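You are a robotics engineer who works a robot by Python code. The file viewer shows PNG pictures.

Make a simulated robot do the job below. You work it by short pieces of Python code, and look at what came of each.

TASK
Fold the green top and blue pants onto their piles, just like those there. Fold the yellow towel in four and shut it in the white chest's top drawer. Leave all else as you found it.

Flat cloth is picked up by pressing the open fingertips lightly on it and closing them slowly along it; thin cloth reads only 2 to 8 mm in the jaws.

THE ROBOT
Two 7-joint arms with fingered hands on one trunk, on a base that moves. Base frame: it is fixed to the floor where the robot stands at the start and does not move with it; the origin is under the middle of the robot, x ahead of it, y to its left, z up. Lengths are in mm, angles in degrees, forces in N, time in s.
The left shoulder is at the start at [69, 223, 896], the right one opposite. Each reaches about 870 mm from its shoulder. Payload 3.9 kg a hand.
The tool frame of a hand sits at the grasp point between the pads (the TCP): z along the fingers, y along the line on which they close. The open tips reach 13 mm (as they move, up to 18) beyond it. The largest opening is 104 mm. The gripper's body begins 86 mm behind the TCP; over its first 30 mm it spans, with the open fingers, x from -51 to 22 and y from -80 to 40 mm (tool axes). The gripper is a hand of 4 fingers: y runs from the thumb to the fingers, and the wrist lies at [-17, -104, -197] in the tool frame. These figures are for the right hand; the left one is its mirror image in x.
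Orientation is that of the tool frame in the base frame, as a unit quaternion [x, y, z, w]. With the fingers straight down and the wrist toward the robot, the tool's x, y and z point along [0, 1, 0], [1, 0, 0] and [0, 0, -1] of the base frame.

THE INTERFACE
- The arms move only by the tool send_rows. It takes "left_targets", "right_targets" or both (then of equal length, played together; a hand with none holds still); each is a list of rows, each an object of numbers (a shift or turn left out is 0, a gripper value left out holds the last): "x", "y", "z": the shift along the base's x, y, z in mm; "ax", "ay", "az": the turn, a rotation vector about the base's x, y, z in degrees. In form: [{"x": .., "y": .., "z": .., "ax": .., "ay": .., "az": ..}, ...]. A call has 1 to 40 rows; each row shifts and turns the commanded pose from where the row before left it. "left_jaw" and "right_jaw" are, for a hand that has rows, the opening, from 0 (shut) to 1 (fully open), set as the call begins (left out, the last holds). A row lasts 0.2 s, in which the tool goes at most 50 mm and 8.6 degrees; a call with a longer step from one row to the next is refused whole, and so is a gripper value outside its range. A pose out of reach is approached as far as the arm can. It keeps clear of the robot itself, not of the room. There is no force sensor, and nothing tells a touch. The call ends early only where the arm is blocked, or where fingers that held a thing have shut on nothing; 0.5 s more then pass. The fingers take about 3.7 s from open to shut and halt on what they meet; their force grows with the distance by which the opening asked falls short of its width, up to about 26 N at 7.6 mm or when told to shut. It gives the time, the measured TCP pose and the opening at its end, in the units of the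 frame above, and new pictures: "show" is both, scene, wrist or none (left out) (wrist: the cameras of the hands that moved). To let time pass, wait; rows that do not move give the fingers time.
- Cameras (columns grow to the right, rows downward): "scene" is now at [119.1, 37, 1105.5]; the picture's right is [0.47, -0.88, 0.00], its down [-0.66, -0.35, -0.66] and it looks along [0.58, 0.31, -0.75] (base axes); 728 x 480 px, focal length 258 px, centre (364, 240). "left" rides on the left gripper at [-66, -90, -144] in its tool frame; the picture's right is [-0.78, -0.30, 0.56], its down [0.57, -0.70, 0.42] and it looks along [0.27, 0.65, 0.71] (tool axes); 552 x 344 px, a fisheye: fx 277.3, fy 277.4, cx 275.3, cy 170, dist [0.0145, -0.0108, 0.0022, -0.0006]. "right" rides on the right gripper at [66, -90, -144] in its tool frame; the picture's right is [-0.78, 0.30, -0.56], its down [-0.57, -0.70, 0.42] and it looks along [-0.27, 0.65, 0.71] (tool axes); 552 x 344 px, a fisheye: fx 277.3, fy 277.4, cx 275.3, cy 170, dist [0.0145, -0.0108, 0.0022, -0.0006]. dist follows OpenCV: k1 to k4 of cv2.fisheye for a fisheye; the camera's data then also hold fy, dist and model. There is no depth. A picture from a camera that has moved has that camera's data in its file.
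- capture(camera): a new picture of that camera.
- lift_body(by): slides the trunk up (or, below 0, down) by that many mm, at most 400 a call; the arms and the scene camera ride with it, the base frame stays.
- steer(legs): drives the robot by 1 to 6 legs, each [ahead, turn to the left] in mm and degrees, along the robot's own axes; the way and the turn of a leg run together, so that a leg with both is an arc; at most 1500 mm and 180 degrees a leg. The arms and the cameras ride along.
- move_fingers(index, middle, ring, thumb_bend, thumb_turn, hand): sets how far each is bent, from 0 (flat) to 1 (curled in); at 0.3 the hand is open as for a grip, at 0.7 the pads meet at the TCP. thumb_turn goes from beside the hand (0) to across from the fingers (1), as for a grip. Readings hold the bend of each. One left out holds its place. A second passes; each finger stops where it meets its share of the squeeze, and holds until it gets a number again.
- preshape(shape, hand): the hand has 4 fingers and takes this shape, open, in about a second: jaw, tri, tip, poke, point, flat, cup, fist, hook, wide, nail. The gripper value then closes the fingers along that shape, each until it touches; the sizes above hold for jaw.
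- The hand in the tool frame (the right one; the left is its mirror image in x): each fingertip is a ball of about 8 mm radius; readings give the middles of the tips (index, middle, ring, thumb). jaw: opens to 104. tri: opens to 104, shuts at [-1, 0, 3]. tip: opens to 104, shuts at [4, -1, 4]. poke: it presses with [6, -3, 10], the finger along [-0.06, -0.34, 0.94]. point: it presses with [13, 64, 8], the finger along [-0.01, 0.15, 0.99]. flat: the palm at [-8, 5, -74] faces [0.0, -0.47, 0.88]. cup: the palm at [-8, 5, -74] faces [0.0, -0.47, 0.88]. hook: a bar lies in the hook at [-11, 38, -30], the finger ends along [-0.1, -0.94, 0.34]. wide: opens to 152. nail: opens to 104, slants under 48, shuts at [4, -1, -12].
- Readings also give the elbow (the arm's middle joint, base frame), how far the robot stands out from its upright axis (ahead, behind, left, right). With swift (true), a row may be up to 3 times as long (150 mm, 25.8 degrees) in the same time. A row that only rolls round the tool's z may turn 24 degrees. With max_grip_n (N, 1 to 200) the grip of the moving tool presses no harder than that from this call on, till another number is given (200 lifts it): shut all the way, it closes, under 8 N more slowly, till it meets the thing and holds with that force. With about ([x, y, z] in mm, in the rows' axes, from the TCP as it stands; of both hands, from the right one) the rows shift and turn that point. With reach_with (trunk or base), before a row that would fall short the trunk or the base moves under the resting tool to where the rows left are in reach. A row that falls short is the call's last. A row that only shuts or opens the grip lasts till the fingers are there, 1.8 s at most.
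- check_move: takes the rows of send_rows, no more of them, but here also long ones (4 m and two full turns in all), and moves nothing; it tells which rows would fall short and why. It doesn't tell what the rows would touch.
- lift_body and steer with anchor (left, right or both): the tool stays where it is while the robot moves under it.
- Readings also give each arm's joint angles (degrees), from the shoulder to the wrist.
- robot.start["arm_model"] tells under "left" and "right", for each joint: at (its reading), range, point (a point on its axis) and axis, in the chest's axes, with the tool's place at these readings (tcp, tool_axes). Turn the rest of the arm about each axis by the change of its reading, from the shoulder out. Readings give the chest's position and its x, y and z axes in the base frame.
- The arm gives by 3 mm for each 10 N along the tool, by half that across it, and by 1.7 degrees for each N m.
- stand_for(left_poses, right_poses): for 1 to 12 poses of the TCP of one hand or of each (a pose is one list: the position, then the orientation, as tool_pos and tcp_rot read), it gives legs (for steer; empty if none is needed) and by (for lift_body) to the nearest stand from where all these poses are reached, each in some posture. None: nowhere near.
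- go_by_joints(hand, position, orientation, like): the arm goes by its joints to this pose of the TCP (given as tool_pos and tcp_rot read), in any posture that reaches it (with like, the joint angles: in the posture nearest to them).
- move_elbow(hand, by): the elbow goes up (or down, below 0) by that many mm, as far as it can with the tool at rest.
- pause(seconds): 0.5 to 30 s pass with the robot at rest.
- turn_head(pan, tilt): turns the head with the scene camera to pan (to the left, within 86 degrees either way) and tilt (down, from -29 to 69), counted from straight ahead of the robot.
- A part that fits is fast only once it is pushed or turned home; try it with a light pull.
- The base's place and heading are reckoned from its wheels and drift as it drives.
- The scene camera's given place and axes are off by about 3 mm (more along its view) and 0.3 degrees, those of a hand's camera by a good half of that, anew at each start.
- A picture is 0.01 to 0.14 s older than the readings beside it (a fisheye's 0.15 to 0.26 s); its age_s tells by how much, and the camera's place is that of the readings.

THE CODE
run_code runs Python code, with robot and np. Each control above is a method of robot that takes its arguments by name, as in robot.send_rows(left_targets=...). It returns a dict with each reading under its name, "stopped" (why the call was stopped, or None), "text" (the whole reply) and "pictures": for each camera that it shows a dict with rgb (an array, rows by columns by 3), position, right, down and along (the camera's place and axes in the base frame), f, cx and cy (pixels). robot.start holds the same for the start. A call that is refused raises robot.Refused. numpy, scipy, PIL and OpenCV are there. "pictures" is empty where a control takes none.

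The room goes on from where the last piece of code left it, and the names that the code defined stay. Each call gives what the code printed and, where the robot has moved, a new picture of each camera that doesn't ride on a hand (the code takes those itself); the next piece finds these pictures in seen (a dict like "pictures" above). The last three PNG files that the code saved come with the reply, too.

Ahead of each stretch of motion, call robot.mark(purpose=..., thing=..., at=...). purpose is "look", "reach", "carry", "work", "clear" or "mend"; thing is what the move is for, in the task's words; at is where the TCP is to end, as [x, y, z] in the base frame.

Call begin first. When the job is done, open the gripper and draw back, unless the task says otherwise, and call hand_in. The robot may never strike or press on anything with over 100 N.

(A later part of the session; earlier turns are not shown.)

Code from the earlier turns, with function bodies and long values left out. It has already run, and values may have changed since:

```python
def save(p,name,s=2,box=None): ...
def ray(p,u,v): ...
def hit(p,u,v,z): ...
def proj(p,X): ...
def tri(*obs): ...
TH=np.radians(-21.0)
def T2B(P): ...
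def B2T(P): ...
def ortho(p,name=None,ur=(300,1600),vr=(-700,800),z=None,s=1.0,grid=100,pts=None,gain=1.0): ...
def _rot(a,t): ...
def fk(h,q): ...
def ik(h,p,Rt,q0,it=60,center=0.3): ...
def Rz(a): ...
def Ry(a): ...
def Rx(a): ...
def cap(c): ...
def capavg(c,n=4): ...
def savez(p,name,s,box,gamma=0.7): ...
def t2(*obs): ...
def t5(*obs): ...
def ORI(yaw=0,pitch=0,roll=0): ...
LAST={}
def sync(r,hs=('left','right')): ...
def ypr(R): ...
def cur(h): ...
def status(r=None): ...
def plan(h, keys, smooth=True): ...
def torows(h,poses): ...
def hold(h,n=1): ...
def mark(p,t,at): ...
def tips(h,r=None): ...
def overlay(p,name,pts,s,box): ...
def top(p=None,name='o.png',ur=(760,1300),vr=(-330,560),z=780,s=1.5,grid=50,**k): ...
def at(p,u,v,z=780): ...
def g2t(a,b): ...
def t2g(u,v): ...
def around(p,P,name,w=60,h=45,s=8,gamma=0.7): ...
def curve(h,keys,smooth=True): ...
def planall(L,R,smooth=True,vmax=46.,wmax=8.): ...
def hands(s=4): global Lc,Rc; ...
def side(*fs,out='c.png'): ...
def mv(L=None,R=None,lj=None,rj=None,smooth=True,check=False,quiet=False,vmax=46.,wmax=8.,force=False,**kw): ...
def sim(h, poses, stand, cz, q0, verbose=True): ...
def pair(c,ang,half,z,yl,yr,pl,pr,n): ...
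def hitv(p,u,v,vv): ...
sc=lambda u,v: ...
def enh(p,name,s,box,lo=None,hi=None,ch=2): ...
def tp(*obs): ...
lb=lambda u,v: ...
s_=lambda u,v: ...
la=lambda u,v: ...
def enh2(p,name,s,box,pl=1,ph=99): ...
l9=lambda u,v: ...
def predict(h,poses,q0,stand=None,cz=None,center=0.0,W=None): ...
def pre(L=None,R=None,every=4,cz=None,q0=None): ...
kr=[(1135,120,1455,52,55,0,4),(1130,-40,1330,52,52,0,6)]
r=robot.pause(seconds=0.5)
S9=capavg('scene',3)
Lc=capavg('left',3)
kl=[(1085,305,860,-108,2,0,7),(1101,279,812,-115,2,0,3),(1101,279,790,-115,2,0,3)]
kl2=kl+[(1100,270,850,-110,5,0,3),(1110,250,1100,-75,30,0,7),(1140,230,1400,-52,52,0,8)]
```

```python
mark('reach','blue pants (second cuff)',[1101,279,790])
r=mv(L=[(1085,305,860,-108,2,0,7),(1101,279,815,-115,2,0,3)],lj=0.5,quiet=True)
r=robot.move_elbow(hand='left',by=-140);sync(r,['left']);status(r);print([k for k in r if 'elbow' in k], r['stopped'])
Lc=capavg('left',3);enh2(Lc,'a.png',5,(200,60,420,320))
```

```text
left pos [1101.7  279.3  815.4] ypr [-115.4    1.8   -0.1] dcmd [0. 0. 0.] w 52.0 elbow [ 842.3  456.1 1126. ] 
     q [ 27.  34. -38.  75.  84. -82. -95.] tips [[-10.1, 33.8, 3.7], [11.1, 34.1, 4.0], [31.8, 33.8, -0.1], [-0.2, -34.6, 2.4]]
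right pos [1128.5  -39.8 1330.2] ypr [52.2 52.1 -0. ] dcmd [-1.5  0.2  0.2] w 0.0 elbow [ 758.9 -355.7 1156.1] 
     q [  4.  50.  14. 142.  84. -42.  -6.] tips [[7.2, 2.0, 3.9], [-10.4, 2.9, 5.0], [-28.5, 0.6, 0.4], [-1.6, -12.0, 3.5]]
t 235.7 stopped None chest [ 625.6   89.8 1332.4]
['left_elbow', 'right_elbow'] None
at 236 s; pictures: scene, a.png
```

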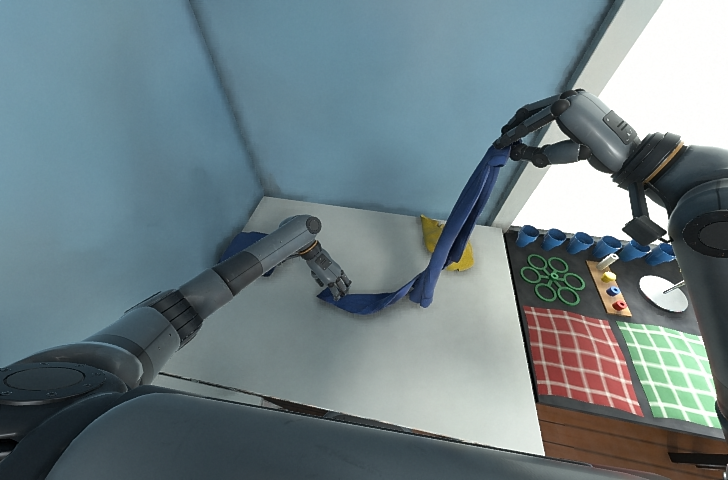

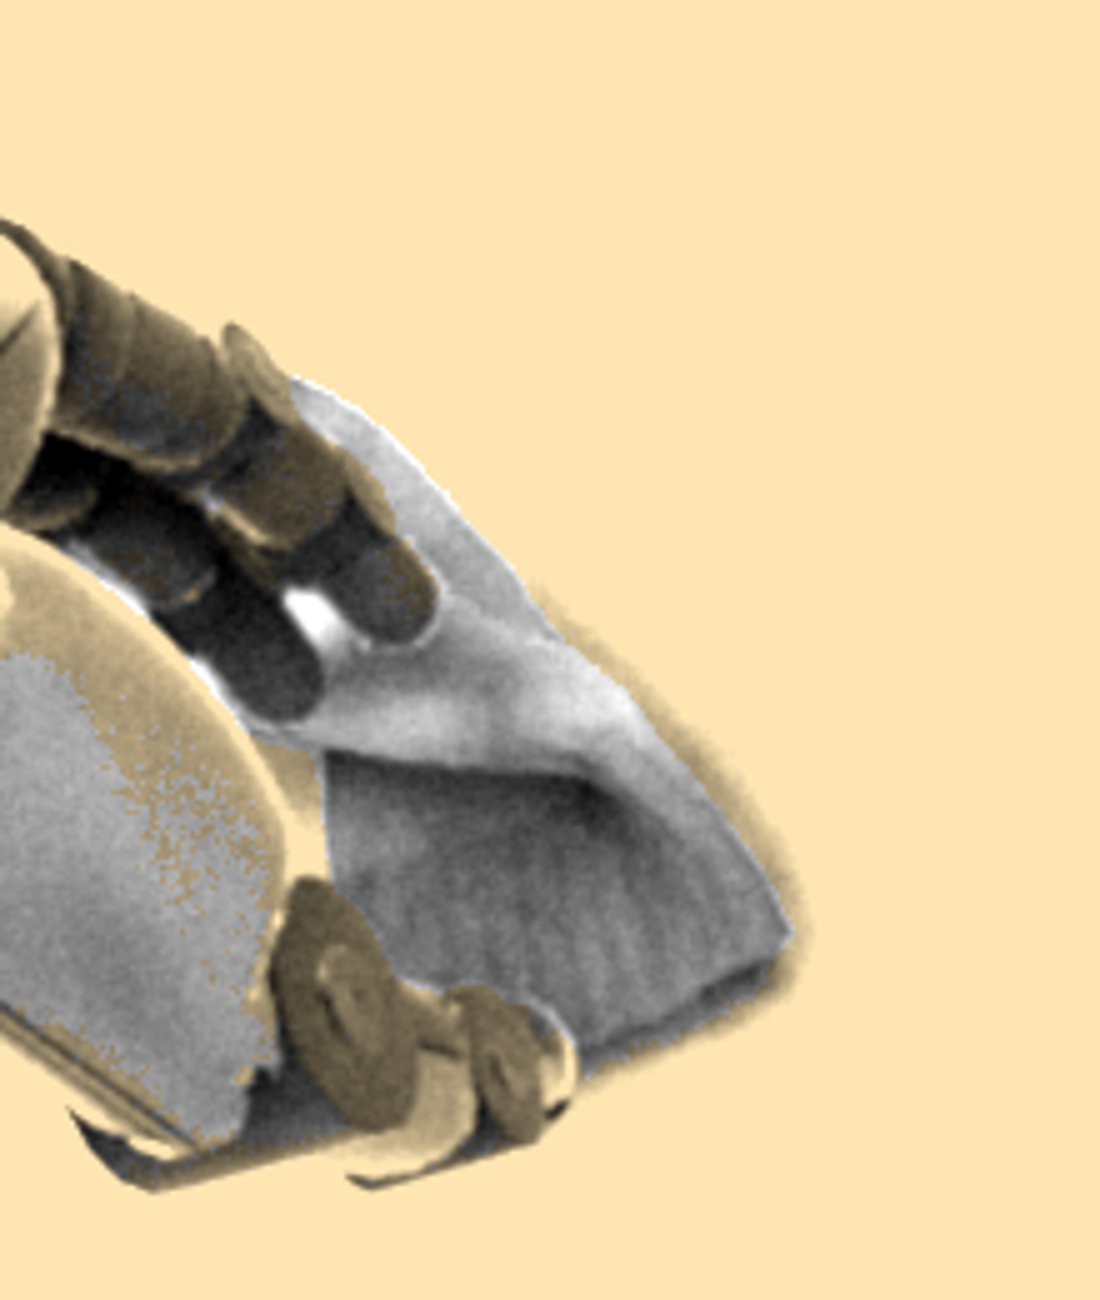

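```python
r=mv(L=[(1105,285,790,-115,2,0,4)],lj=0.4)
mark('work','blue pants (pinch the second cuff)',[1105,285,790])
r=mv(L=hold('left',7),lj=0,quiet=True)
r=mv(L=[(1104,280,850,-110,5,0,4)])
Lc=capavg('left',3);enh2(Lc,'a.png',4,(200,60,420,320))
kl=[(1110,260,1100,-75,30,0,7),(1150,235,1390,-50,52,0,8)]
kr=[(1135,-45,1335,52,52,0,7),(1150,-55,1390,50,52,0,8)]
pre(L=kl,R=kr,every=5);mv(L=kl,R=kr,check=True)
```

```text
left pos [1105.1  282.9  793.3] ypr [-115.1    2.1    0.3] dcmd [ 0.1 -2.1  3.3] w 40.7 elbow [ 849.3  443.8 1123.1] 
     q [  28.   32.  -39.   69.   84.  -80. -100.] tips [[-9.1, 27.8, 3.5], [11.0, 28.1, 4.0], [31.5, 29.3, -0.6], [-0.7, -26.9, 1.5]]
right pos [1127.5  -40.3 1330.8] ypr [52.2 52.1 -0. ] dcmd [-2.5 -0.3  0.8] w 0.0 elbow [ 758.9 -355.7 1156.1] 
     q [  4.  50.  14. 142.  84. -42.  -6.] tips [[7.2, 2.0, 3.9], [-10.4, 2.9, 5.0], [-28.5, 0.6, 0.4], [-1.6, -12.0, 3.5]]
t 237.3 stopped None chest [ 624.4   89.2 1332.5]
left pos [1104.4  280.1  849.6] ypr [-109.8    4.9    0.1] dcmd [ 0.4  0.1 -0.4] w 0.0 elbow [ 830.3  470.8 1128.9] 
     q [ 25.  37. -34.  82.  87. -82. -89.] tips [[-7.7, 10.7, 3.5], [11.1, 3.4, 4.9], [28.8, 2.7, 1.6], [-0.6, -3.0, 1.4]]
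right pos [1128.6  -39.6 1330.7] ypr [52.2 52.1 -0. ] dcmd [-1.4  0.4  0.7] w 0.0 elbow [ 758.9 -355.7 1156.1] 
     q [  4.  50.  14. 142.  84. -42.  -6.] tips [[7.2, 2.0, 3.9], [-10.4, 2.9, 5.0], [-28.5, 0.6, 0.4], [-1.6, -12.0, 3.5]]
t 242.7 stopped None chest [ 625.6   90.1 1332.3]
left 0 [1104.2  277.2  885.5] q [ 22.  40. -29.  88.  91. -82. -83.] e 0 elbow [ 817.  486. 1132.]
left 5 [1108.6  263.  1064.1] q [  9.  48.  -6. 114. 104. -70. -56.] e 0 elbow [ 751.  528. 1144.]
left 10 [1124.2  247.8 1244.4] q [  7.  50.   8. 132. 100. -54. -27.] e 0 elbow [ 742.  541. 1156.]
left 14 [1150.  235. 1390.] q [ 21.  56.   8. 135.  84. -44.   1.] e 0 elbow [ 794.  552. 1197.]
right 0 [1130.3  -40.5 1330.1] q [  4.  51.  14. 142.  84. -42.  -6.] e 0 elbow [ 759. -356. 1157.]
right 5 [1134.   -44.1 1333.8] q [  5.  51.  14. 141.  85. -43.  -7.] e 0 elbow [ 763. -357. 1160.]
right 10 [1141.   -49.4 1353.6] q [  8.  53.  15. 139.  86. -44.  -4.] e 0 elbow [ 776. -361. 1171.]
right 14 [1150.  -55. 1390.] q [ 14.  56.  16. 137.  85. -45.   1.] e 0 elbow [ 798. -368. 1192.]
rows 15 | every row is in reach
at 244 s; pictures: scene, a.png
```

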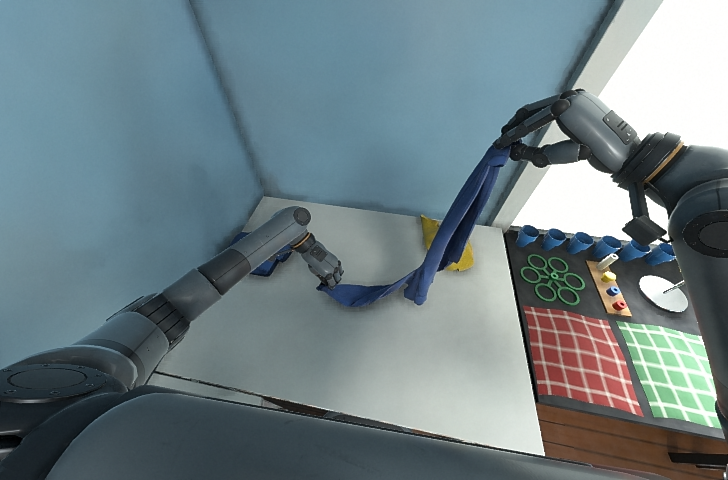

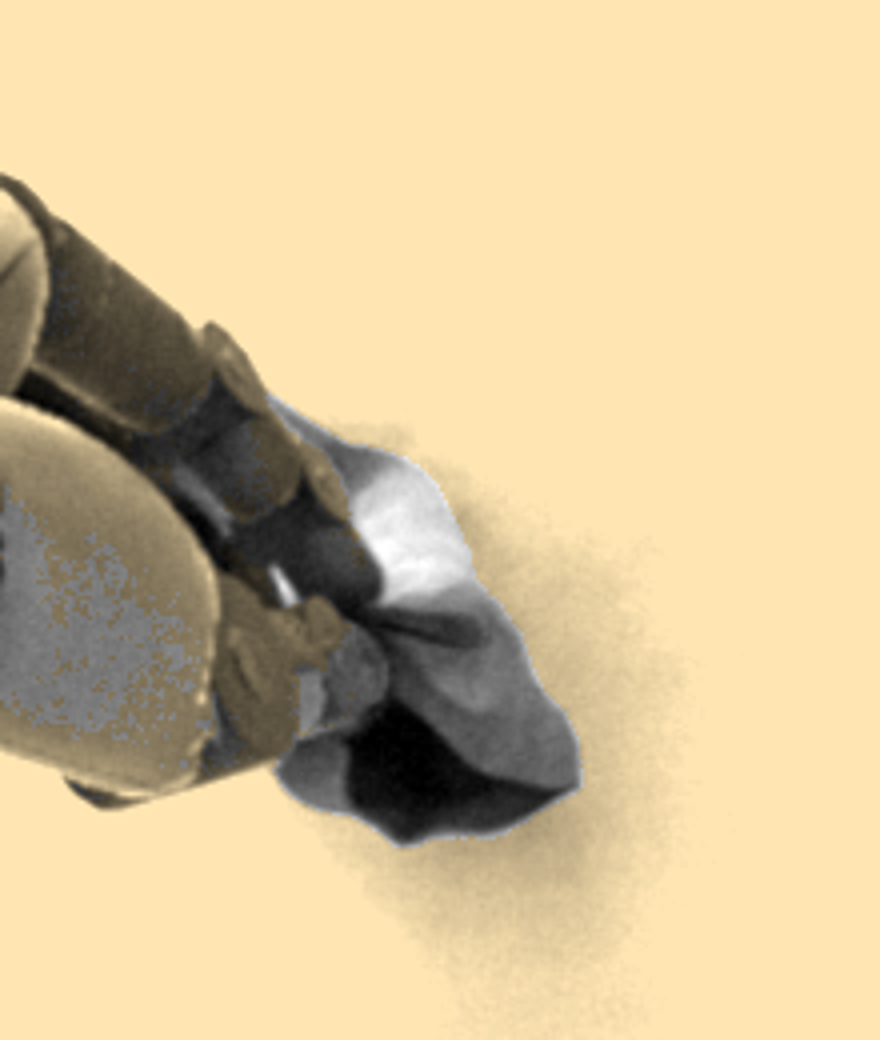

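```python
mark('work','blue pants (hang by both cuffs)',kl[-1])
r=mv(L=kl,R=kr,vmax=35)
r=robot.pause(seconds=0.5)
S9=capavg('scene',1);Lc=capavg('left',1);Rc=capavg('right',1);savez(S9,'s.png',3.5,(220,30,560,340));savez(Lc,'l.png',2,(0,0,552,344));savez(Rc,'r.png',2,(0,0,552,344))
```

```text
left pos [1149.9  234.6 1389.7] ypr [-49.4  52.1  -0.2] dcmd [-0.1 -0.4 -0.3] w 0.0 elbow [ 797.3  546.  1190.1] 
     q [ 21.  54.   8. 135.  82. -45.   2.] tips [[-8.5, 12.6, 2.9], [11.0, 1.9, 4.0], [28.8, 2.7, 1.6], [-1.1, -2.1, 2.2]]
right pos [1148.9  -54.9 1390.3] ypr [50.1 51.9 -0.2] dcmd [-1.1  0.1  0.3] w 0.0 elbow [ 798.2 -366.2 1190. ] 
     q [ 14.  56.  16. 137.  85. -46.   2.] tips [[7.2, 2.0, 3.9], [-10.4, 2.9, 5.0], [-28.5, 0.6, 0.4], [-1.6, -12.0, 3.5]]
t 247.8 stopped None chest [ 625.6   90.1 1332.7]
at 249 s; pictures: scene, s.png, l.png, r.png
```

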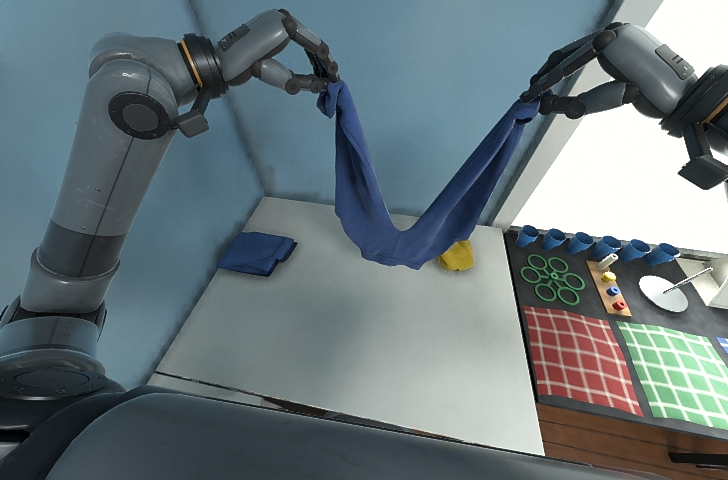

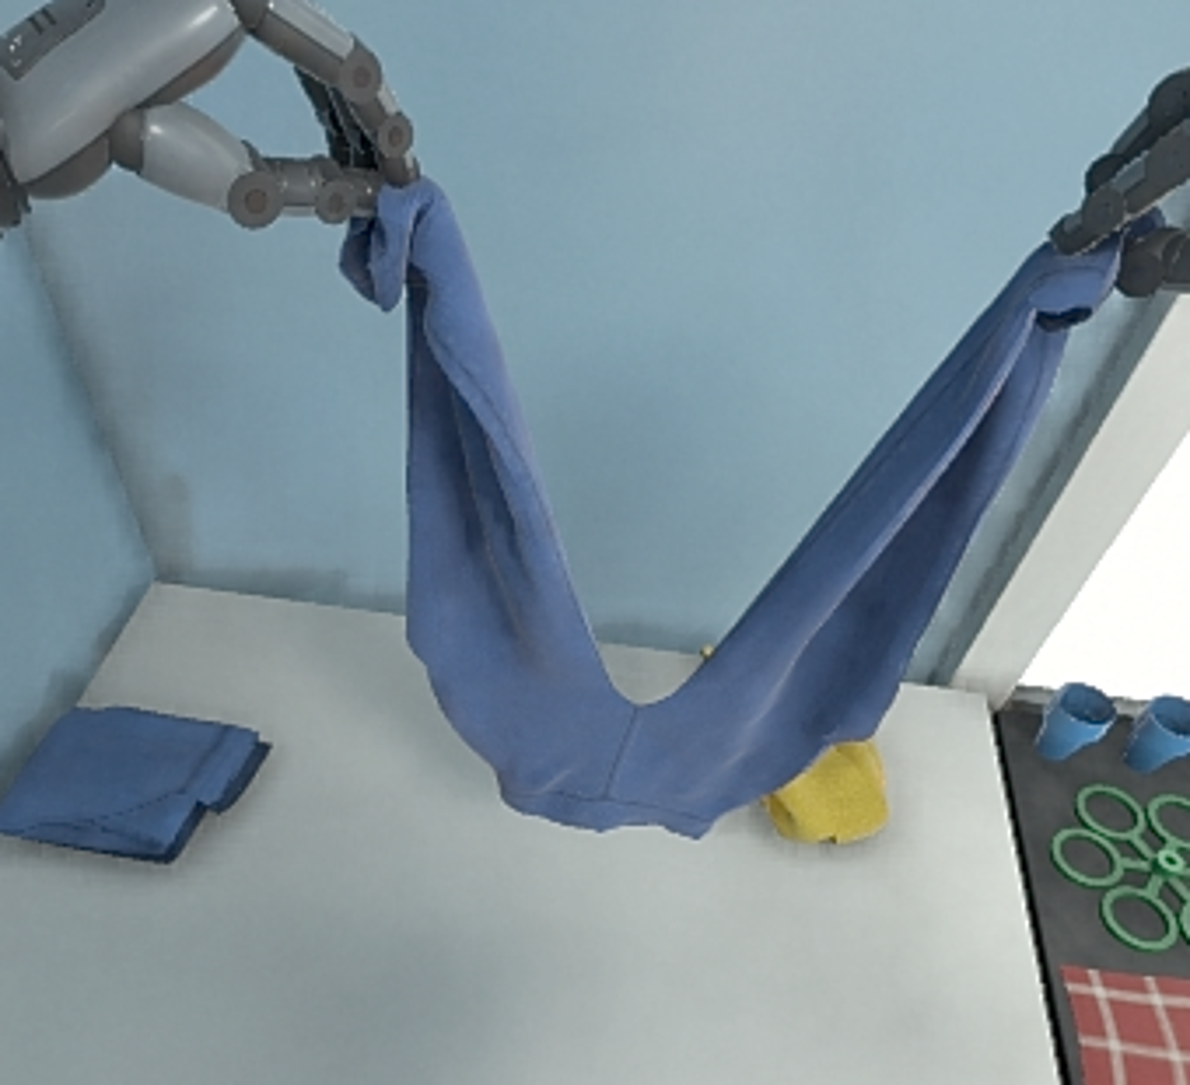

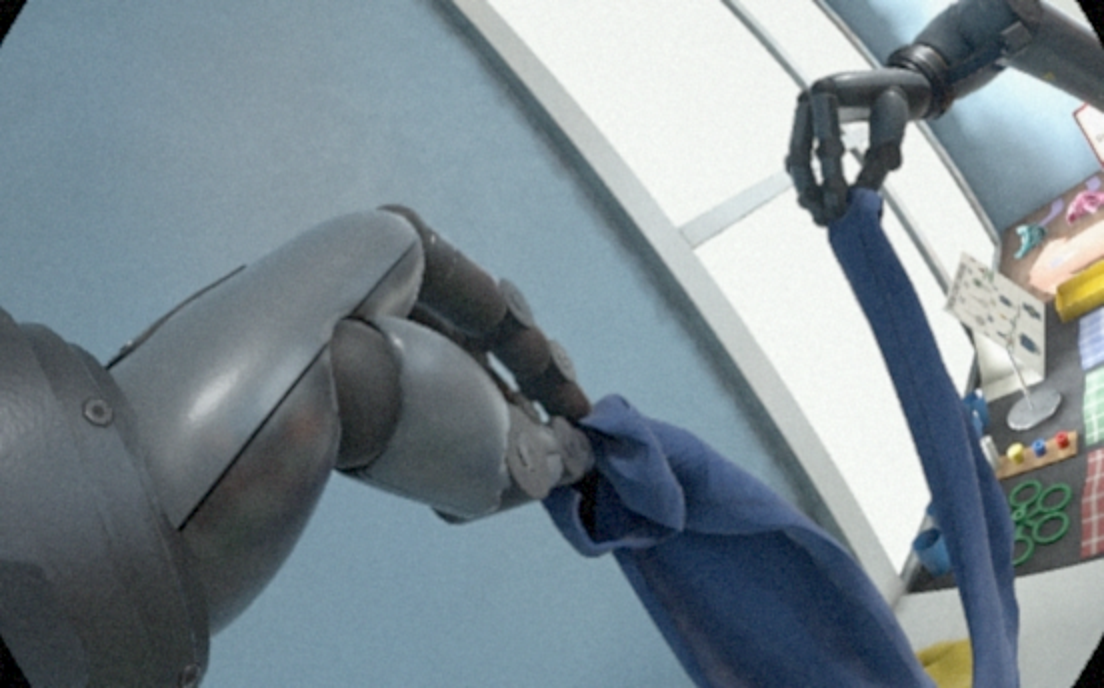

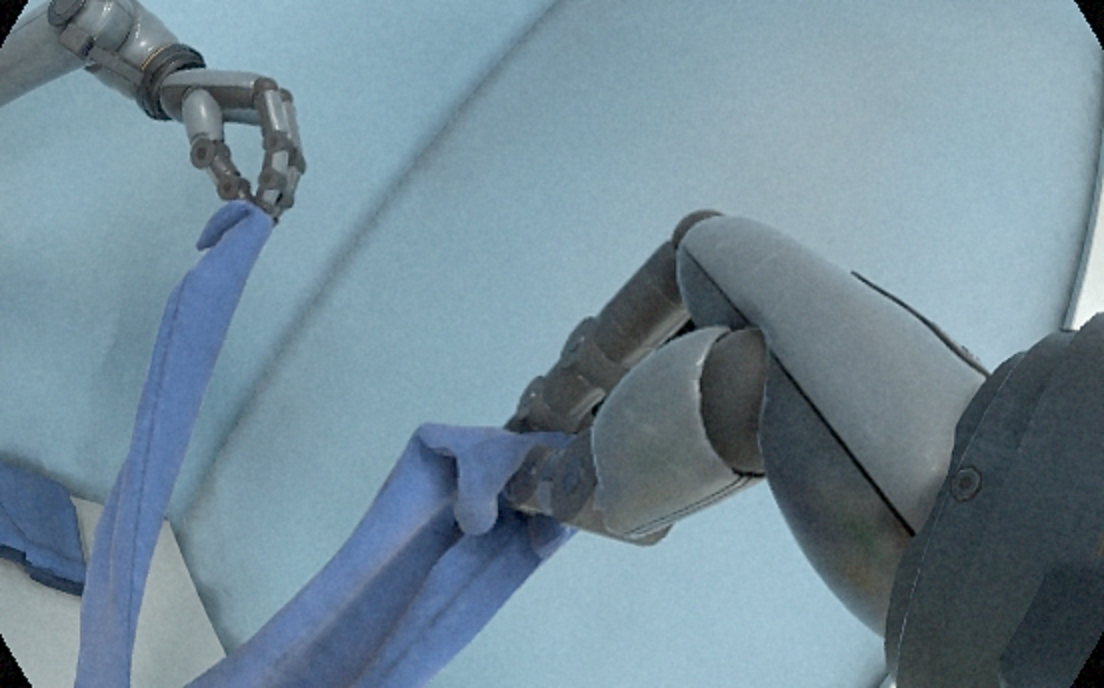

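```python
S9=capavg('scene',1)
def hitu(p,u,v,uu):
    d=B2T(ray(p,u,v));o=B2T(p['position']);return o+d*(uu-o[0])/d[0]
print('waist',hitu(S9,395,266,1150),'crotch',hitu(S9,403,231,1150))
AX=65.;dvec=np.array([np.cos(np.radians(AX)),np.sin(np.radians(AX))]);W0=np.array([1222,405.])
def pr(c,ang,half,z,yl,yr,pl,prr,n):
    a,b=pair(c,ang,(0,half),z,0,0,pl,prr,n);return a[:3]+(yl,)+a[4:],b[:3]+(yr,)+b[4:]
ksA=[pr((1185,220),25,125,1385,-20,50,48,52,7),pr(W0+15*dvec,AX,105,1355,15,50,40,52,9)]
ksB=[pr(W0-40*dvec,AX,105,1300,15,52,38,50,4),pr(W0-210*dvec,AX,105,1160,12,58,30,42,8),pr(W0-400*dvec,AX,105,990,5,62,22,32,8),pr(W0-590*dvec,AX,105,815,0,65,18,25,8)]
ks=ksA+ksB;kl=[k[0] for k in ks];kr=[k[1] for k in ks]
pre(L=kl,R=kr,every=5);mv(L=kl,R=kr,check=True)
```

```text
waist [1150.    85.4  915.8] crotch [1150.    81.3 1071.1]
left 0 [1146.3  248.9 1389.9] q [ 18.  55.  10. 138.  77. -45.   6.] e 0 elbow [ 784.  551. 1190.]
left 5 [1132.7  319.1 1386.1] q [  7.  57.  17. 143.  52. -52.  27.] e 26 elbow [ 738.  562. 1186.]
left 10 [1132.6  404.9 1376.8] q [  1.  62.  20. 143.  33. -64.  44.] e 30 elbow [ 712.  576. 1206.]
left 15 [1133.2  463.  1355. ] q [ -1.  65.  18. 143.  25. -74.  53.] e 5 elbow [ 705.  583. 1220.]
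left 20 [1102.6  397.4 1284.4] q [ -6.  60.   4. 143.   7. -79.  60.] e 91 elbow [ 683.  567. 1188.]
left 25 [1057.4  300.5 1197.8] q [-10.  20. -32. 143. -34. -82.  37.] e 81 elbow [ 656.  399. 1056.]
left 30 [1008.6  195.9 1098.9] q [-28.  10. -54. 141. -60. -67.  44.] e 0 elbow [ 559.  329. 1070.]
left 35 [957.8  86.9 990. ] q [-30.  10. -64. 121. -71. -64.  64.] e 0 elbow [ 546.  326. 1077.]
left 40 [907.6 -20.8 881.2] q [-25.   2. -71.  91. -78. -64.  84.] e 0 elbow [ 574.  287. 1065.]
left 43 [877.5 -85.3 815. ] q [-20.  -8. -75.  67. -81. -65.  98.] e 0 elbow [ 605.  241. 1063.]
right 0 [1163.7  -34.4 1389.9] q [ 19.  56.   9. 136.  80. -43.   5.] e 0 elbow [ 816. -364. 1198.]
right 5 [1226.7   81.2 1386.1] q [ 41.  46. -19. 124.  52. -40.  19.] e 0 elbow [ 911. -299. 1206.]
right 10 [1287.   250.2 1376.8] q [ 59.  20. -35.  97.  30. -38.  25.] e 0 elbow [ 981. -156. 1217.]
right 15 [1323.5  374.2 1355. ] q [ 71.   2. -39.  67.  21. -27.  27.] e 0 elbow [ 986.  -46. 1253.]
right 20 [1292.9  308.7 1284.4] q [ 57.  14. -43.  87.  25. -28.  25.] e 0 elbow [ 973. -125. 1198.]
right 25 [1247.7  211.7 1197.8] q [ 44.  34. -47. 106.  37. -25.  20.] e 0 elbow [ 932. -238. 1176.]
right 30 [1199.   107.1 1098.9] q [ 36.  57. -55. 116.  50. -12.  12.] e 0 elbow [ 875. -337. 1211.]
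right 35 [1148.1   -1.9  990. ] q [ 47.  76. -86. 116.  55.  13.   8.] e 0 elbow [ 856. -380. 1293.]
right 40 [1097.9 -109.5  881.2] q [  45.   76. -103.  101.   42.   32.   13.] e 0 elbow [ 845. -384. 1286.]
right 43 [1067.8 -174.1  815. ] q [  40.   71. -107.   86.   38.   43.   14.] e 0 elbow [ 840. -378. 1255.]
rows 44 | left hand would fall short: row 10, 11, 12, 13, 14, 15, 16, 17, 18, 19, 20, 21, 22 (row 10: joint 1, 4 at its end (1 is at the shoulder); short by 47.0 mm and 1.0 degrees; the last pose is in reach with the trunk moved by -50.0 mm; with reach_with the robot looks for a place from which the rows are in reach)
at 250 s; pictures: scene
```

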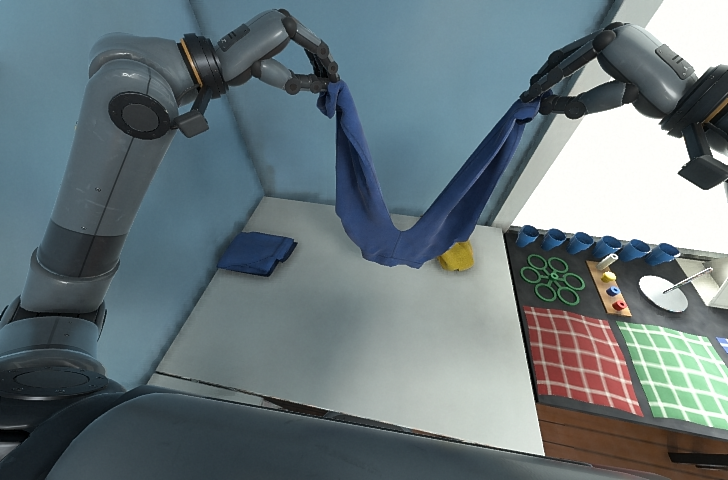

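```python
import inspect
p=cap('scene'); save(p,'s.png') if False else None
from PIL import Image
Image.fromarray(p['rgb']).resize((1456,960),Image.LANCZOS).save('s.png')
print(cur('left'),cur('right'))
```

```text
[1150.  235. 1390.  -50.   52.   -0.] [1150.  -55. 1390.   50.   52.    0.]
at 250 s; pictures: s.png
```

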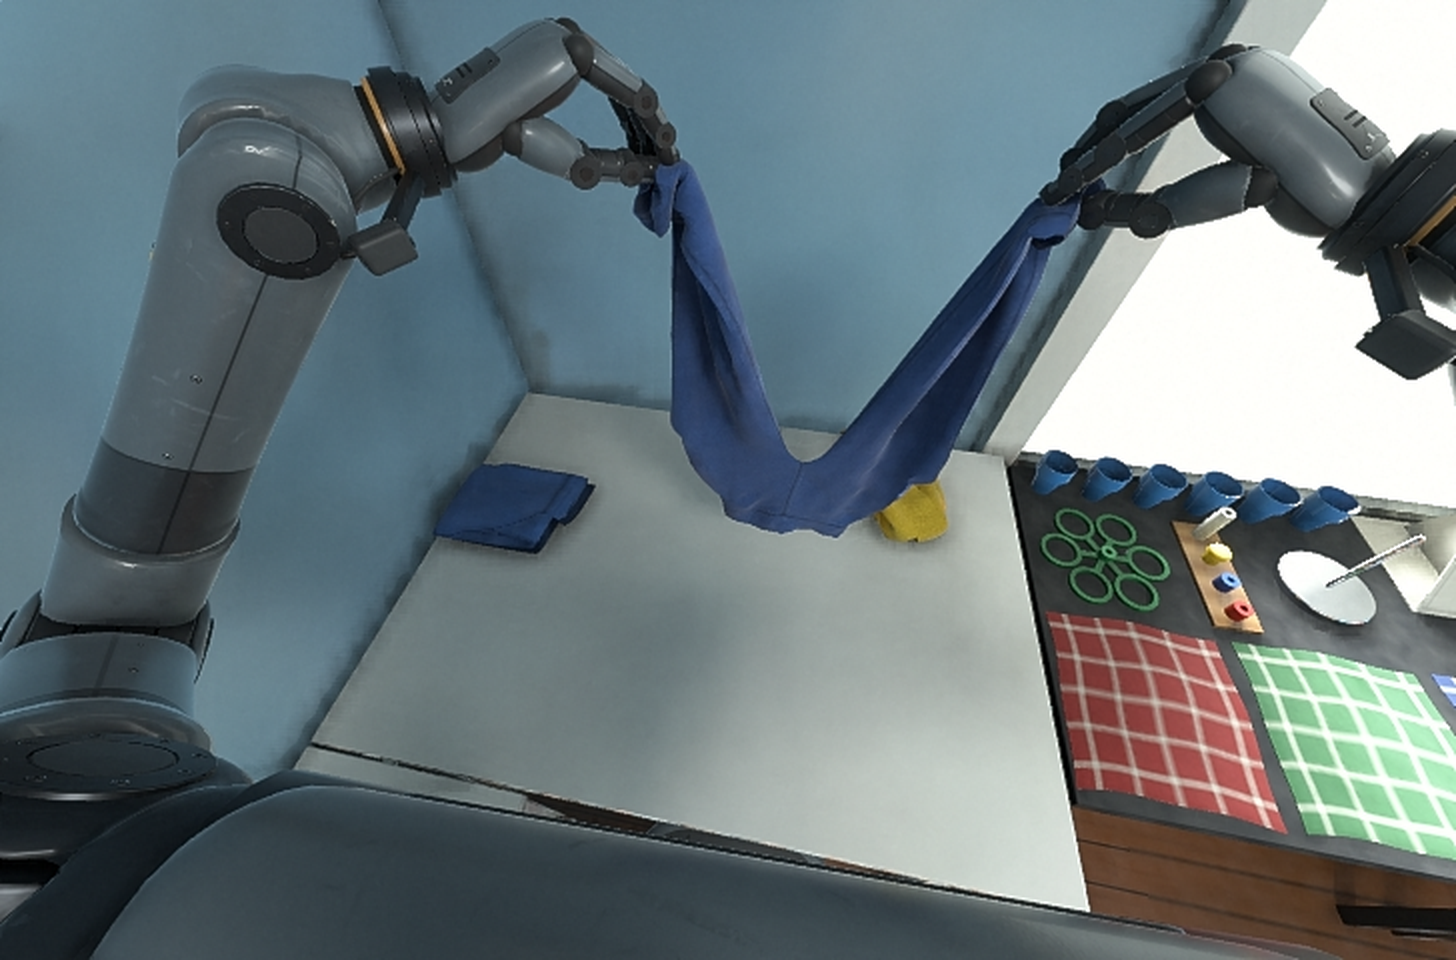

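```python
print([ (j['range']) for j in robot.start['arm_model']['left']['joints']] if 'joints' in robot.start['arm_model']['left'] else robot.start['arm_model']['left'])
def laypath(AX,C,yl=(0,5),yr=(50,60),pl=(40,25),prr=(52,30)):
    d=np.array([np.cos(np.radians(AX)),np.sin(np.radians(AX))]);C=np.array(C,float)
    A=[pr(C+560*d,AX,105,1320,yl[0],yr[0],pl[0],prr[0],16)]
    B=[pr(C+520*d,AX,105,1265,yl[0],yr[0],pl[0],prr[0],4),
       pr(C+260*d,AX,105,1025,np.mean(yl),np.mean(yr),np.mean(pl),np.mean(prr),12),
       pr(C+20*d,AX,105,825,yl[1],yr[1],pl[1],prr[1],12),
       pr(C,AX,105,815,yl[1],yr[1],pl[1],prr[1],3)]
    return A,B
A,B=laypath(50,(945,-50))
K=A+B
pre(L=[k[0] for k in K],R=[k[1] for k in K],cz=1420,every=4)
```

```text
{'at': [-3.46, 70.99, 42.51, 128.81, 79.32, -98.95, 24.91], 'range': [[-66.0, 170.0], [-23.0, 147.0], [-147.0, 147.0], [2.0, 144.0], [-164.0, 164.0], [-115.0, 115.0], [-172.0, 172.0]], 'point': [[69.9, 153.5, 0.1], [68.6, 223.0, 0.1], [65.5, 304.9, -28.0], [81.2, 503.2, -76.0], [162.5, 484.8, 0.4], [326.7, 445.6, 170.7], [360.1, 445.8, 127.0]], 'axis': [[0.0, -0.9553, -0.2956], [0.9982, 0.0179, -0.0576], [0.0356, -0.9452, 0.3246], [0.6386, -0.2283, -0.7349], [-0.6213, 0.4105, -0.6675], [-0.3279, -0.9099, -0.2543], [-0.6063, -0.0038, 0.7952]], 'slides': [False, False, False, False, False, False, False], 'tcp': [432.4, 429.4, -25.2], 'tool_axes': [[-0.0077, 1.0, -0.0011], [1.0, 0.0077, 0.0057], [0.0057, -0.0011, -1.0]]}
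left 0 [1160.6  258.7 1389.8] q [  8.  50.   7. 136.  78. -40.  -7.] e 0 elbow [ 745.  538. 1241.]
left 4 [1196.5  347.3 1382.9] q [  6.  50.   9. 133.  56. -43.   9.] e 0 elbow [ 735.  540. 1242.]
left 8 [1216.2  407.  1367.2] q [  6.  47.   8. 130.  38. -49.  19.] e 0 elbow [ 739.  530. 1231.]
left 12 [1223.5  438.4 1344.5] q [  6.  44.   6. 128.  26. -53.  25.] e 0 elbow [ 740.  518. 1218.]
left 16 [1224.   445.9 1316.3] q [  4.  41.   4. 127.  20. -51.  26.] e 0 elbow [ 731.  507. 1206.]
left 20 [1195.5  411.9 1258.9] q [ -5.  33.  -2. 131.   8. -46.  27.] e 0 elbow [ 686.  473. 1176.]
left 24 [1148.   355.3 1184.2] q [-17.  21. -12. 133. -11. -40.  28.] e 0 elbow [ 621.  409. 1153.]
left 28 [1087.2  282.8 1099.8] q [-33.   5. -25. 128. -35. -27.  30.] e 0 elbow [ 546.  315. 1164.]
left 32 [1028.9  213.3 1021.2] q [-54. -18. -29. 115. -62.  -4.  35.] e 0 elbow [ 507.  183. 1226.]
left 36 [970.8 144.1 942. ] q [-65. -22. -37. 106. -17.   8. -24.] e 24 elbow [ 492.  150. 1267.]
left 40 [914.7  77.2 867.8] q [-61. -22. -38.  95.  30.  19. -64.] e 8 elbow [ 501.  154. 1253.]
left 44 [877.2  32.5 824.8] q [-51. -18. -42.  81.  44.  33. -68.] e 0 elbow [ 516.  178. 1222.]
left 47 [864.6  17.5 815. ] q [-46. -16. -45.  77.  51.  40. -70.] e 0 elbow [ 524.  193. 1208.]
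right 0 [1175.1  -17.2 1389.8] q [ 10.  51.   1. 136.  73. -36.  -3.] e 0 elbow [ 787. -349. 1246.]
right 4 [1271.1  129.1 1382.9] q [ 37.  31. -26. 113.  44. -35.   8.] e 0 elbow [ 911. -240. 1240.]
right 8 [1338.4  234.8 1367.2] q [ 51.  16. -32.  87.  38. -28.   7.] e 0 elbow [ 959. -145. 1265.]
right 12 [1375.4  294.8 1344.5] q [ 60.   7. -36.  67.  40. -19.   3.] e 0 elbow [ 976.  -89. 1297.]
right 16 [1384.9  310.9 1316.3] q [ 63.   5. -39.  59.  44. -13.   1.] e 0 elbow [ 978.  -75. 1304.]
right 20 [1356.4  277.  1258.9] q [ 50.   9. -39.  71.  38. -12.   1.] e 0 elbow [ 950. -110. 1252.]
right 24 [1308.9  220.4 1184.2] q [ 37.  19. -43.  84.  39. -11.  -0.] e 0 elbow [ 909. -174. 1212.]
right 28 [1248.1  147.9 1099.8] q [ 28.  34. -50.  95.  44.  -4.  -1.] e 0 elbow [ 865. -254. 1208.]
right 32 [1189.7   78.3 1021.2] q [ 24.  47. -61.  98.  47.   7.  -1.] e 0 elbow [ 837. -313. 1234.]
right 36 [1131.7    9.1  942. ] q [ 23.  56. -74.  95.  44.  20.   2.] e 0 elbow [ 823. -341. 1257.]
right 40 [1075.6  -57.8  867.8] q [ 22.  57. -84.  85.  40.  31.   4.] e 0 elbow [ 812. -348. 1258.]
right 44 [1038.  -102.5  824.8] q [ 20.  56. -89.  76.  38.  39.   5.] e 0 elbow [ 801. -345. 1248.]
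right 47 [1025.4 -117.5  815. ] q [ 19.  55. -89.  73.  37.  43.   5.] e 0 elbow [ 796. -345. 1245.]
at 250 s; pictures: none, as the robot has not moved
```

```python
ch=B2T(LAST['chest position']);print(ch, np.degrees(np.arctan2(LAST['chest axes'][0][1],LAST['chest axes'][0][0]))-np.degrees(TH))
def keys2poses(start,keys):
    # linear interpolation in table frame
    out=[];a=np.array(start,float)
    for k in keys:
        b=np.array(k[:6],float);n=k[6]
        for i in range(1,n+1): out.append(a+(b-a)*i/n)
        a=b
    return out
def run(h,poses,stand,cz,q0,it=6):
    Rb=Rz(np.degrees(TH)+stand[2]);ob=T2B([stand[0],stand[1],cz]);q=np.array(q0,float);Q=[];E=[];EL=[]
    for x in poses:
        q,e,a,P=ik(h,Rb.T@(T2B(x[:3])-ob),Rb.T@ORI(*x[3:6]),q,it,center=0.0)
        Q.append(q.copy());E.append(e+3*a);EL.append(P[3])
    return np.array(Q),np.array(E),np.array(EL)
def ride(x,s0,s1,dz=0):
    t=np.radians(s1[2]-s0[2]);d=np.array(x[:2])-s0[:2];c,s=np.cos(t),np.sin(t)
    return np.array([s1[0]+c*d[0]-s*d[1],s1[1]+s*d[0]+c*d[1],x[2]+dz,x[3]+s1[2]-s0[2],x[4],x[5]])
S0=np.array([626,90,1.8])
def after(S,a,t):
    hd=np.radians(S[2]+t/2);c=a*np.sinc(np.radians(t)/2/np.pi)
    return np.array([S[0]+c*np.cos(hd),S[1]+c*np.sin(hd),S[2]+t])
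res=[]
for a,t in [(0,0),(-80,0),(-120,0),(-160,0),(-80,10),(-120,10),(-160,10),(-120,20),(-160,20)]:
  S1=after(S0,a,t)
  for AX,C in [(45,(925,0)),(55,(935,-60)),(65,(955,-110))]:
    A,B=laypath(AX,C,yl=(AX-45,AX-40),yr=(AX,AX+5),pl=(40,25),prr=(52,30));K=A+B
    o=[]
    for i,h in enumerate(('left','right')):
        P=keys2poses(ride(cur(h),S0,S1),[k[i] for k in K])
        Q,E,EL=run(h,P,S1,1333,LAST[h+'_joint angles'])
        o.append((round(E.max()),round(Q[:,1].min()),round(Q[:,3].max()),round(Q[:,3].min()),np.round(Q[-1]).astype(int).tolist()))
    print((a,t),AX,o)
```

```text
[ 625.6   90.1 1332.7] 1.9073409716413323
(0, 0) 45 [(0, 4, 142, 90, [-47, 8, -50, 90, -117, -44, 115]), (0, 2, 136, 56, [-15, 58, -49, 104, 18, 17, 8])]
(0, 0) 55 [(72, -1, 143, 71, [-29, -1, -71, 71, -94, -75, 112]), (0, 9, 136, 69, [17, 72, -84, 98, 38, 34, 4])]
(0, 0) 65 [(167, -21, 143, 46, [-21, -21, -75, 46, -86, -89, 121]), (0, 14, 137, 79, [-4, 51, -21, 84, 127, -55, -103])]
(-80, 0) 45 [(0, 6, 134, 88, [-34, 6, -51, 88, -100, -45, 104]), (32, -2, 135, 20, [9, 62, -66, 100, 50, 17, -7])]
(-80, 0) 55 [(0, -2, 136, 71, [-14, -2, -72, 71, -79, -77, 108]), (6, -2, 135, 21, [-2, 45, -21, 87, 119, -43, -93])]
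(-80, 0) 65 [(1, -20, 143, 46, [1, -20, -84, 46, -58, -93, 120]), (0, 5, 136, 45, [9, 42, -18, 69, 119, -62, -100])]
(-120, 0) 45 [(0, 5, 134, 86, [-29, 5, -50, 86, -93, -45, 99]), (1721, -22, 135, 3, [169, -22, -39, 3, 102, -114, -171])]
(-120, 0) 55 [(0, -3, 135, 69, [-9, -3, -70, 69, -75, -75, 106]), (1683, -22, 135, 3, [169, -22, -11, 3, 113, -114, -171])]
(-120, 0) 65 [(0, -21, 140, 43, [7, -21, -81, 43, -55, -90, 119]), (1608, -22, 135, 3, [169, -22, -10, 3, 125, -114, -171])]
(-160, 0) 45 [(0, 3, 133, 83, [-23, 3, -48, 83, -88, -44, 96]), (122, -3, 134, 15, [62, 53, -125, 89, 94, 44, -13])]
(-160, 0) 55 [(0, -4, 135, 67, [-4, -4, -68, 67, -71, -73, 105]), (1709, -22, 134, 3, [169, -22, -14, 3, 107, -114, -171])]
(-160, 0) 65 [(6, -22, 137, 39, [12, -22, -78, 39, -52, -87, 119]), (67, -5, 135, 22, [29, 25, 3, 39, 94, -77, -105])]
(-80, 10) 45 [(0, 9, 134, 86, [-28, 9, -58, 86, -94, -44, 99]), (0, 12, 135, 38, [-14, 59, -44, 101, 32, 17, 3])]
(-80, 10) 55 [(0, -1, 135, 69, [-10, -1, -80, 69, -76, -75, 106]), (0, 18, 135, 56, [22, 74, -88, 92, 50, 39, 2])]
(-80, 10) 65 [(3, -22, 139, 42, [2, -22, -92, 42, -56, -90, 119]), (0, 20, 135, 67, [-5, 44, -6, 75, 121, -61, -101])]
(-120, 10) 45 [(0, 6, 133, 84, [-23, 6, -56, 84, -90, -43, 96]), (32, 7, 134, 16, [-3, 62, -52, 98, 45, 18, -3])]
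(-120, 10) 55 [(0, -3, 134, 67, [-6, -3, -77, 67, -73, -72, 105]), (5, 8, 134, 22, [-10, 43, -9, 86, 118, -44, -93])]
(-120, 10) 65 [(26, -22, 136, 39, [7, -22, -89, 39, -54, -87, 119]), (0, 14, 135, 45, [3, 42, -7, 67, 118, -64, -100])]
(-160, 10) 45 [(0, 3, 133, 72, [-19, 3, -53, 81, -86, -41, 93]), (1731, -22, 134, 3, [169, -22, -28, 3, 107, -114, -171])]
(-160, 10) 55 [(0, -5, 134, 64, [-2, -5, -74, 64, -70, -70, 104]), (1683, -22, 134, 3, [169, -22, -4, 3, 117, -114, -171])]
(-160, 10) 65 [(54, -22, 135, 35, [12, -22, -86, 35, -50, -83, 119]), (32, 6, 134, 21, [12, 33, 4, 56, 104, -72, -99])]
(-120, 20) 45 [(0, 6, 133, 73, [-20, 6, -60, 82, -88, -38, 93]), (0, 21, 134, 38, [-23, 58, -34, 100, 36, 19, 1])]
(-120, 20) 55 [(0, -4, 134, 65, [-4, -4, -82, 65, -72, -68, 103]), (0, 26, 134, 56, [9, 77, -77, 91, 53, 42, 2])]
(-120, 20) 65 [(57, -22, 135, 37, [5, -22, -97, 37, -53, -83, 117]), (0, 28, 135, 66, [-11, 42, 6, 73, 119, -63, -101])]
(-160, 20) 45 [(0, 2, 132, 57, [-17, 2, -57, 78, -85, -36, 90]), (34, 18, 134, 19, [-14, 60, -39, 96, 42, 18, 0])]
(-160, 20) 55 [(0, -7, 134, 62, [0, -7, -79, 62, -70, -65, 102]), (1634, -22, 134, 3, [169, -22, -7, 3, 127, -114, -171])]
(-160, 20) 65 [(89, -22, 135, 34, [10, -22, -94, 34, -50, -80, 117]), (0, 22, 134, 44, [-3, 41, 5, 65, 117, -65, -100])]
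at 250 s; pictures: none, as the robot has not moved
```

```python
def laypath(AX,C,yl=(0,5),yr=(50,60),pl=(40,25),prr=(52,30),s0=550):
    d=np.array([np.cos(np.radians(AX)),np.sin(np.radians(AX))]);C=np.array(C,float)
    A=[pr(C+s0*d,AX,105,1325,yl[0],yr[0],pl[0],prr[0],18)]
    B=[pr(C+(s0-35)*d,AX,105,1265,yl[0],yr[0],pl[0],prr[0],4),
       pr(C+265*d,AX,105,1030,np.mean(yl),np.mean(yr),np.mean(pl),np.mean(prr),12),
       pr(C+25*d,AX,105,830,yl[1],yr[1],pl[1],prr[1],12),
       pr(C,AX,105,818,yl[1],yr[1],pl[1],prr[1],3)]
    return A,B
for C,yl,pl in [((930,-10),(0,5),(40,25)),((940,0),(-3,10),(30,25)),((940,0),(-3,20),(30,30))]:
    A,B=laypath(45,C,yl=yl,yr=(45,50),pl=pl);K=A+B
    print(C,yl,pl);mv(L=[k[0] for k in K],R=[k[1] for k in K],check=True)
A,B=laypath(45,(940,0),yl=(-3,10),yr=(45,50),pl=(30,25));K=A+B
pre(L=[k[0] for k in K],R=[k[1] for k in K],every=4)
```

```text
(930, -10) (0, 5) (40, 25)
rows 50 | every row is in reach
(940, 0) (-3, 10) (30, 25)
rows 50 | every row is in reach
(940, 0) (-3, 20) (30, 30)
rows 50 | every row is in reach
left 0 [1163.3  259.2 1389.8] q [ 21.  55.   9. 133.  81. -47.   3.] e 0 elbow [ 795.  552. 1198.]
left 4 [1208.6  347.2 1384.9] q [ 22.  62.  10. 126.  70. -52.  13.] e 0 elbow [ 789.  569. 1229.]
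left 8 [1236.1  408.8 1373.6] q [ 24.  67.   6. 120.  61. -57.  21.] e 0 elbow [ 790.  577. 1250.]
left 12 [1249.9  446.  1356.5] q [ 25.  68.   3. 117.  55. -60.  27.] e 0 elbow [ 792.  579. 1258.]
left 16 [1254.4  462.  1334.3] q [ 24.  68.   1. 116.  50. -61.  30.] e 0 elbow [ 789.  579. 1255.]
left 20 [1242.5  451.  1291.3] q [ 17.  66.   1. 121.  44. -58.  33.] e 0 elbow [ 769.  577. 1231.]
left 24 [1204.1  412.6 1221.3] q [  5.  59.  -1. 131.  29. -56.  40.] e 0 elbow [ 728.  564. 1187.]
left 28 [1144.9  353.4 1142. ] q [ -7.  49. -13. 140.   3. -58.  47.] e 0 elbow [ 676.  530. 1138.]
left 32 [1079.2  287.7 1062. ] q [-19.  38. -31. 140. -28. -56.  55.] e 0 elbow [ 612.  477. 1103.]
left 36 [1019.1  227.6  987.2] q [-28.  30. -44. 130. -55. -51.  68.] e 0 elbow [ 557.  428. 1097.]
left 40 [955.7 164.2 908.6] q [-32.  24. -54. 114. -77. -53.  87.] e 0 elbow [ 534.  393. 1096.]
left 44 [901.7 110.2 846.8] q [-31.  18. -61.  98. -88. -60. 102.] e 0 elbow [ 538.  364. 1086.]
left 48 [870.4  78.9 820.4] q [-30.  14. -66.  89. -92. -65. 108.] e 0 elbow [ 543.  346. 1080.]
left 49 [865.8  74.2 818. ] q [-30.  14. -67.  88. -92. -65. 109.] e 0 elbow [ 544.  344. 1079.]
right 0 [1176.4  -18.3 1389.8] q [ 22.  57.   3. 134.  75. -41.   8.] e 0 elbow [ 830. -362. 1206.]
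right 4 [1273.1  118.7 1384.9] q [ 49.  40. -26. 113.  45. -39.  21.] e 0 elbow [ 945. -261. 1215.]
right 8 [1341.6  219.3 1373.6] q [ 61.  23. -34.  89.  34. -33.  22.] e 0 elbow [ 988. -163. 1234.]
right 12 [1383.5  283.4 1356.5] q [ 70.  11. -37.  68.  31. -25.  21.] e 0 elbow [ 998.  -95. 1258.]
right 16 [1401.8  312.5 1334.3] q [ 73.   6. -38.  56.  30. -19.  21.] e 0 elbow [ 995.  -61. 1270.]
right 20 [1391.   302.5 1291.3] q [ 66.   6. -38.  61.  24. -18.  22.] e 0 elbow [ 985.  -73. 1233.]
right 24 [1352.6  264.1 1221.3] q [ 50.  10. -39.  77.  18. -19.  22.] e 0 elbow [ 952. -117. 1167.]
right 28 [1293.4  204.9 1142. ] q [ 35.  20. -41.  93.  16. -20.  22.] e 0 elbow [ 899. -185. 1119.]
right 32 [1227.7  139.2 1062. ] q [ 20.  32. -44. 106.  16. -17.  21.] e 0 elbow [ 834. -253. 1101.]
right 36 [1167.6   79.1  987.2] q [  9.  41. -45. 111.  16. -10.  19.] e 0 elbow [ 773. -302. 1108.]
right 40 [1104.2   15.7  908.6] q [ -2.  50. -47. 110.  16.  -0.  16.] e 0 elbow [ 722. -338. 1130.]
right 44 [1050.2  -38.3  846.8] q [ -8.  55. -48. 106.  16.   9.  14.] e 0 elbow [ 692. -355. 1148.]
right 48 [1018.9  -69.6  820.4] q [-12.  57. -49. 103.  16.  16.  12.] e 0 elbow [ 675. -361. 1157.]
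right 49 [1014.2  -74.2  818. ] q [-13.  57. -49. 102.  16.  17.  12.] e 0 elbow [ 673. -362. 1159.]
at 250 s; pictures: scene
```

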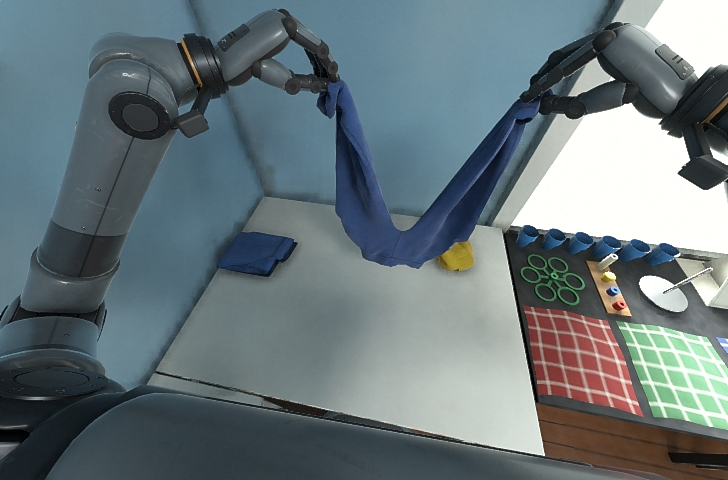

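```python
A,B=laypath(45,(940,0),yl=(-3,15),yr=(45,50),pl=(30,28),s0=540)
a=A[0];a=(a[0][:2]+(1335,)+a[0][3:6]+(22,),a[1][:2]+(1335,)+a[1][3:6]+(22,))
mark('carry','blue pants',a[0][:3])
r=mv(L=[a[0]],R=[a[1]],vmax=36)
p=cap('scene');savez(p,'s.png',3,(130,0,560,330),0.8)
```

```text
left pos [1247.   455.4 1334.7] ypr [-2.7 30.2  0.1] dcmd [-0.6 -0.6 -0.3] w 0.0 elbow [ 790.3  575.6 1245.9] 
     q [ 24.  66.   2. 118.  48. -63.  31.] tips [[-8.5, 12.6, 2.9], [10.6, 0.6, 3.2], [28.8, 2.7, 1.6], [-2.5, -2.1, 2.5]]
right pos [1394.4  308.4 1336.1] ypr [45.2 51.9 -0.2] dcmd [-1.7  0.8  1.1] w 0.0 elbow [ 994.6  -68.1 1261.9] 
     q [ 72.   6. -38.  60.  28. -21.  22.] tips [[7.2, 2.0, 3.9], [-10.4, 2.9, 5.0], [-28.5, 0.6, 0.4], [-1.6, -12.0, 3.5]]
t 256.0 stopped None chest [ 625.8   90.  1332.2]
at 256 s; pictures: scene, s.png
```

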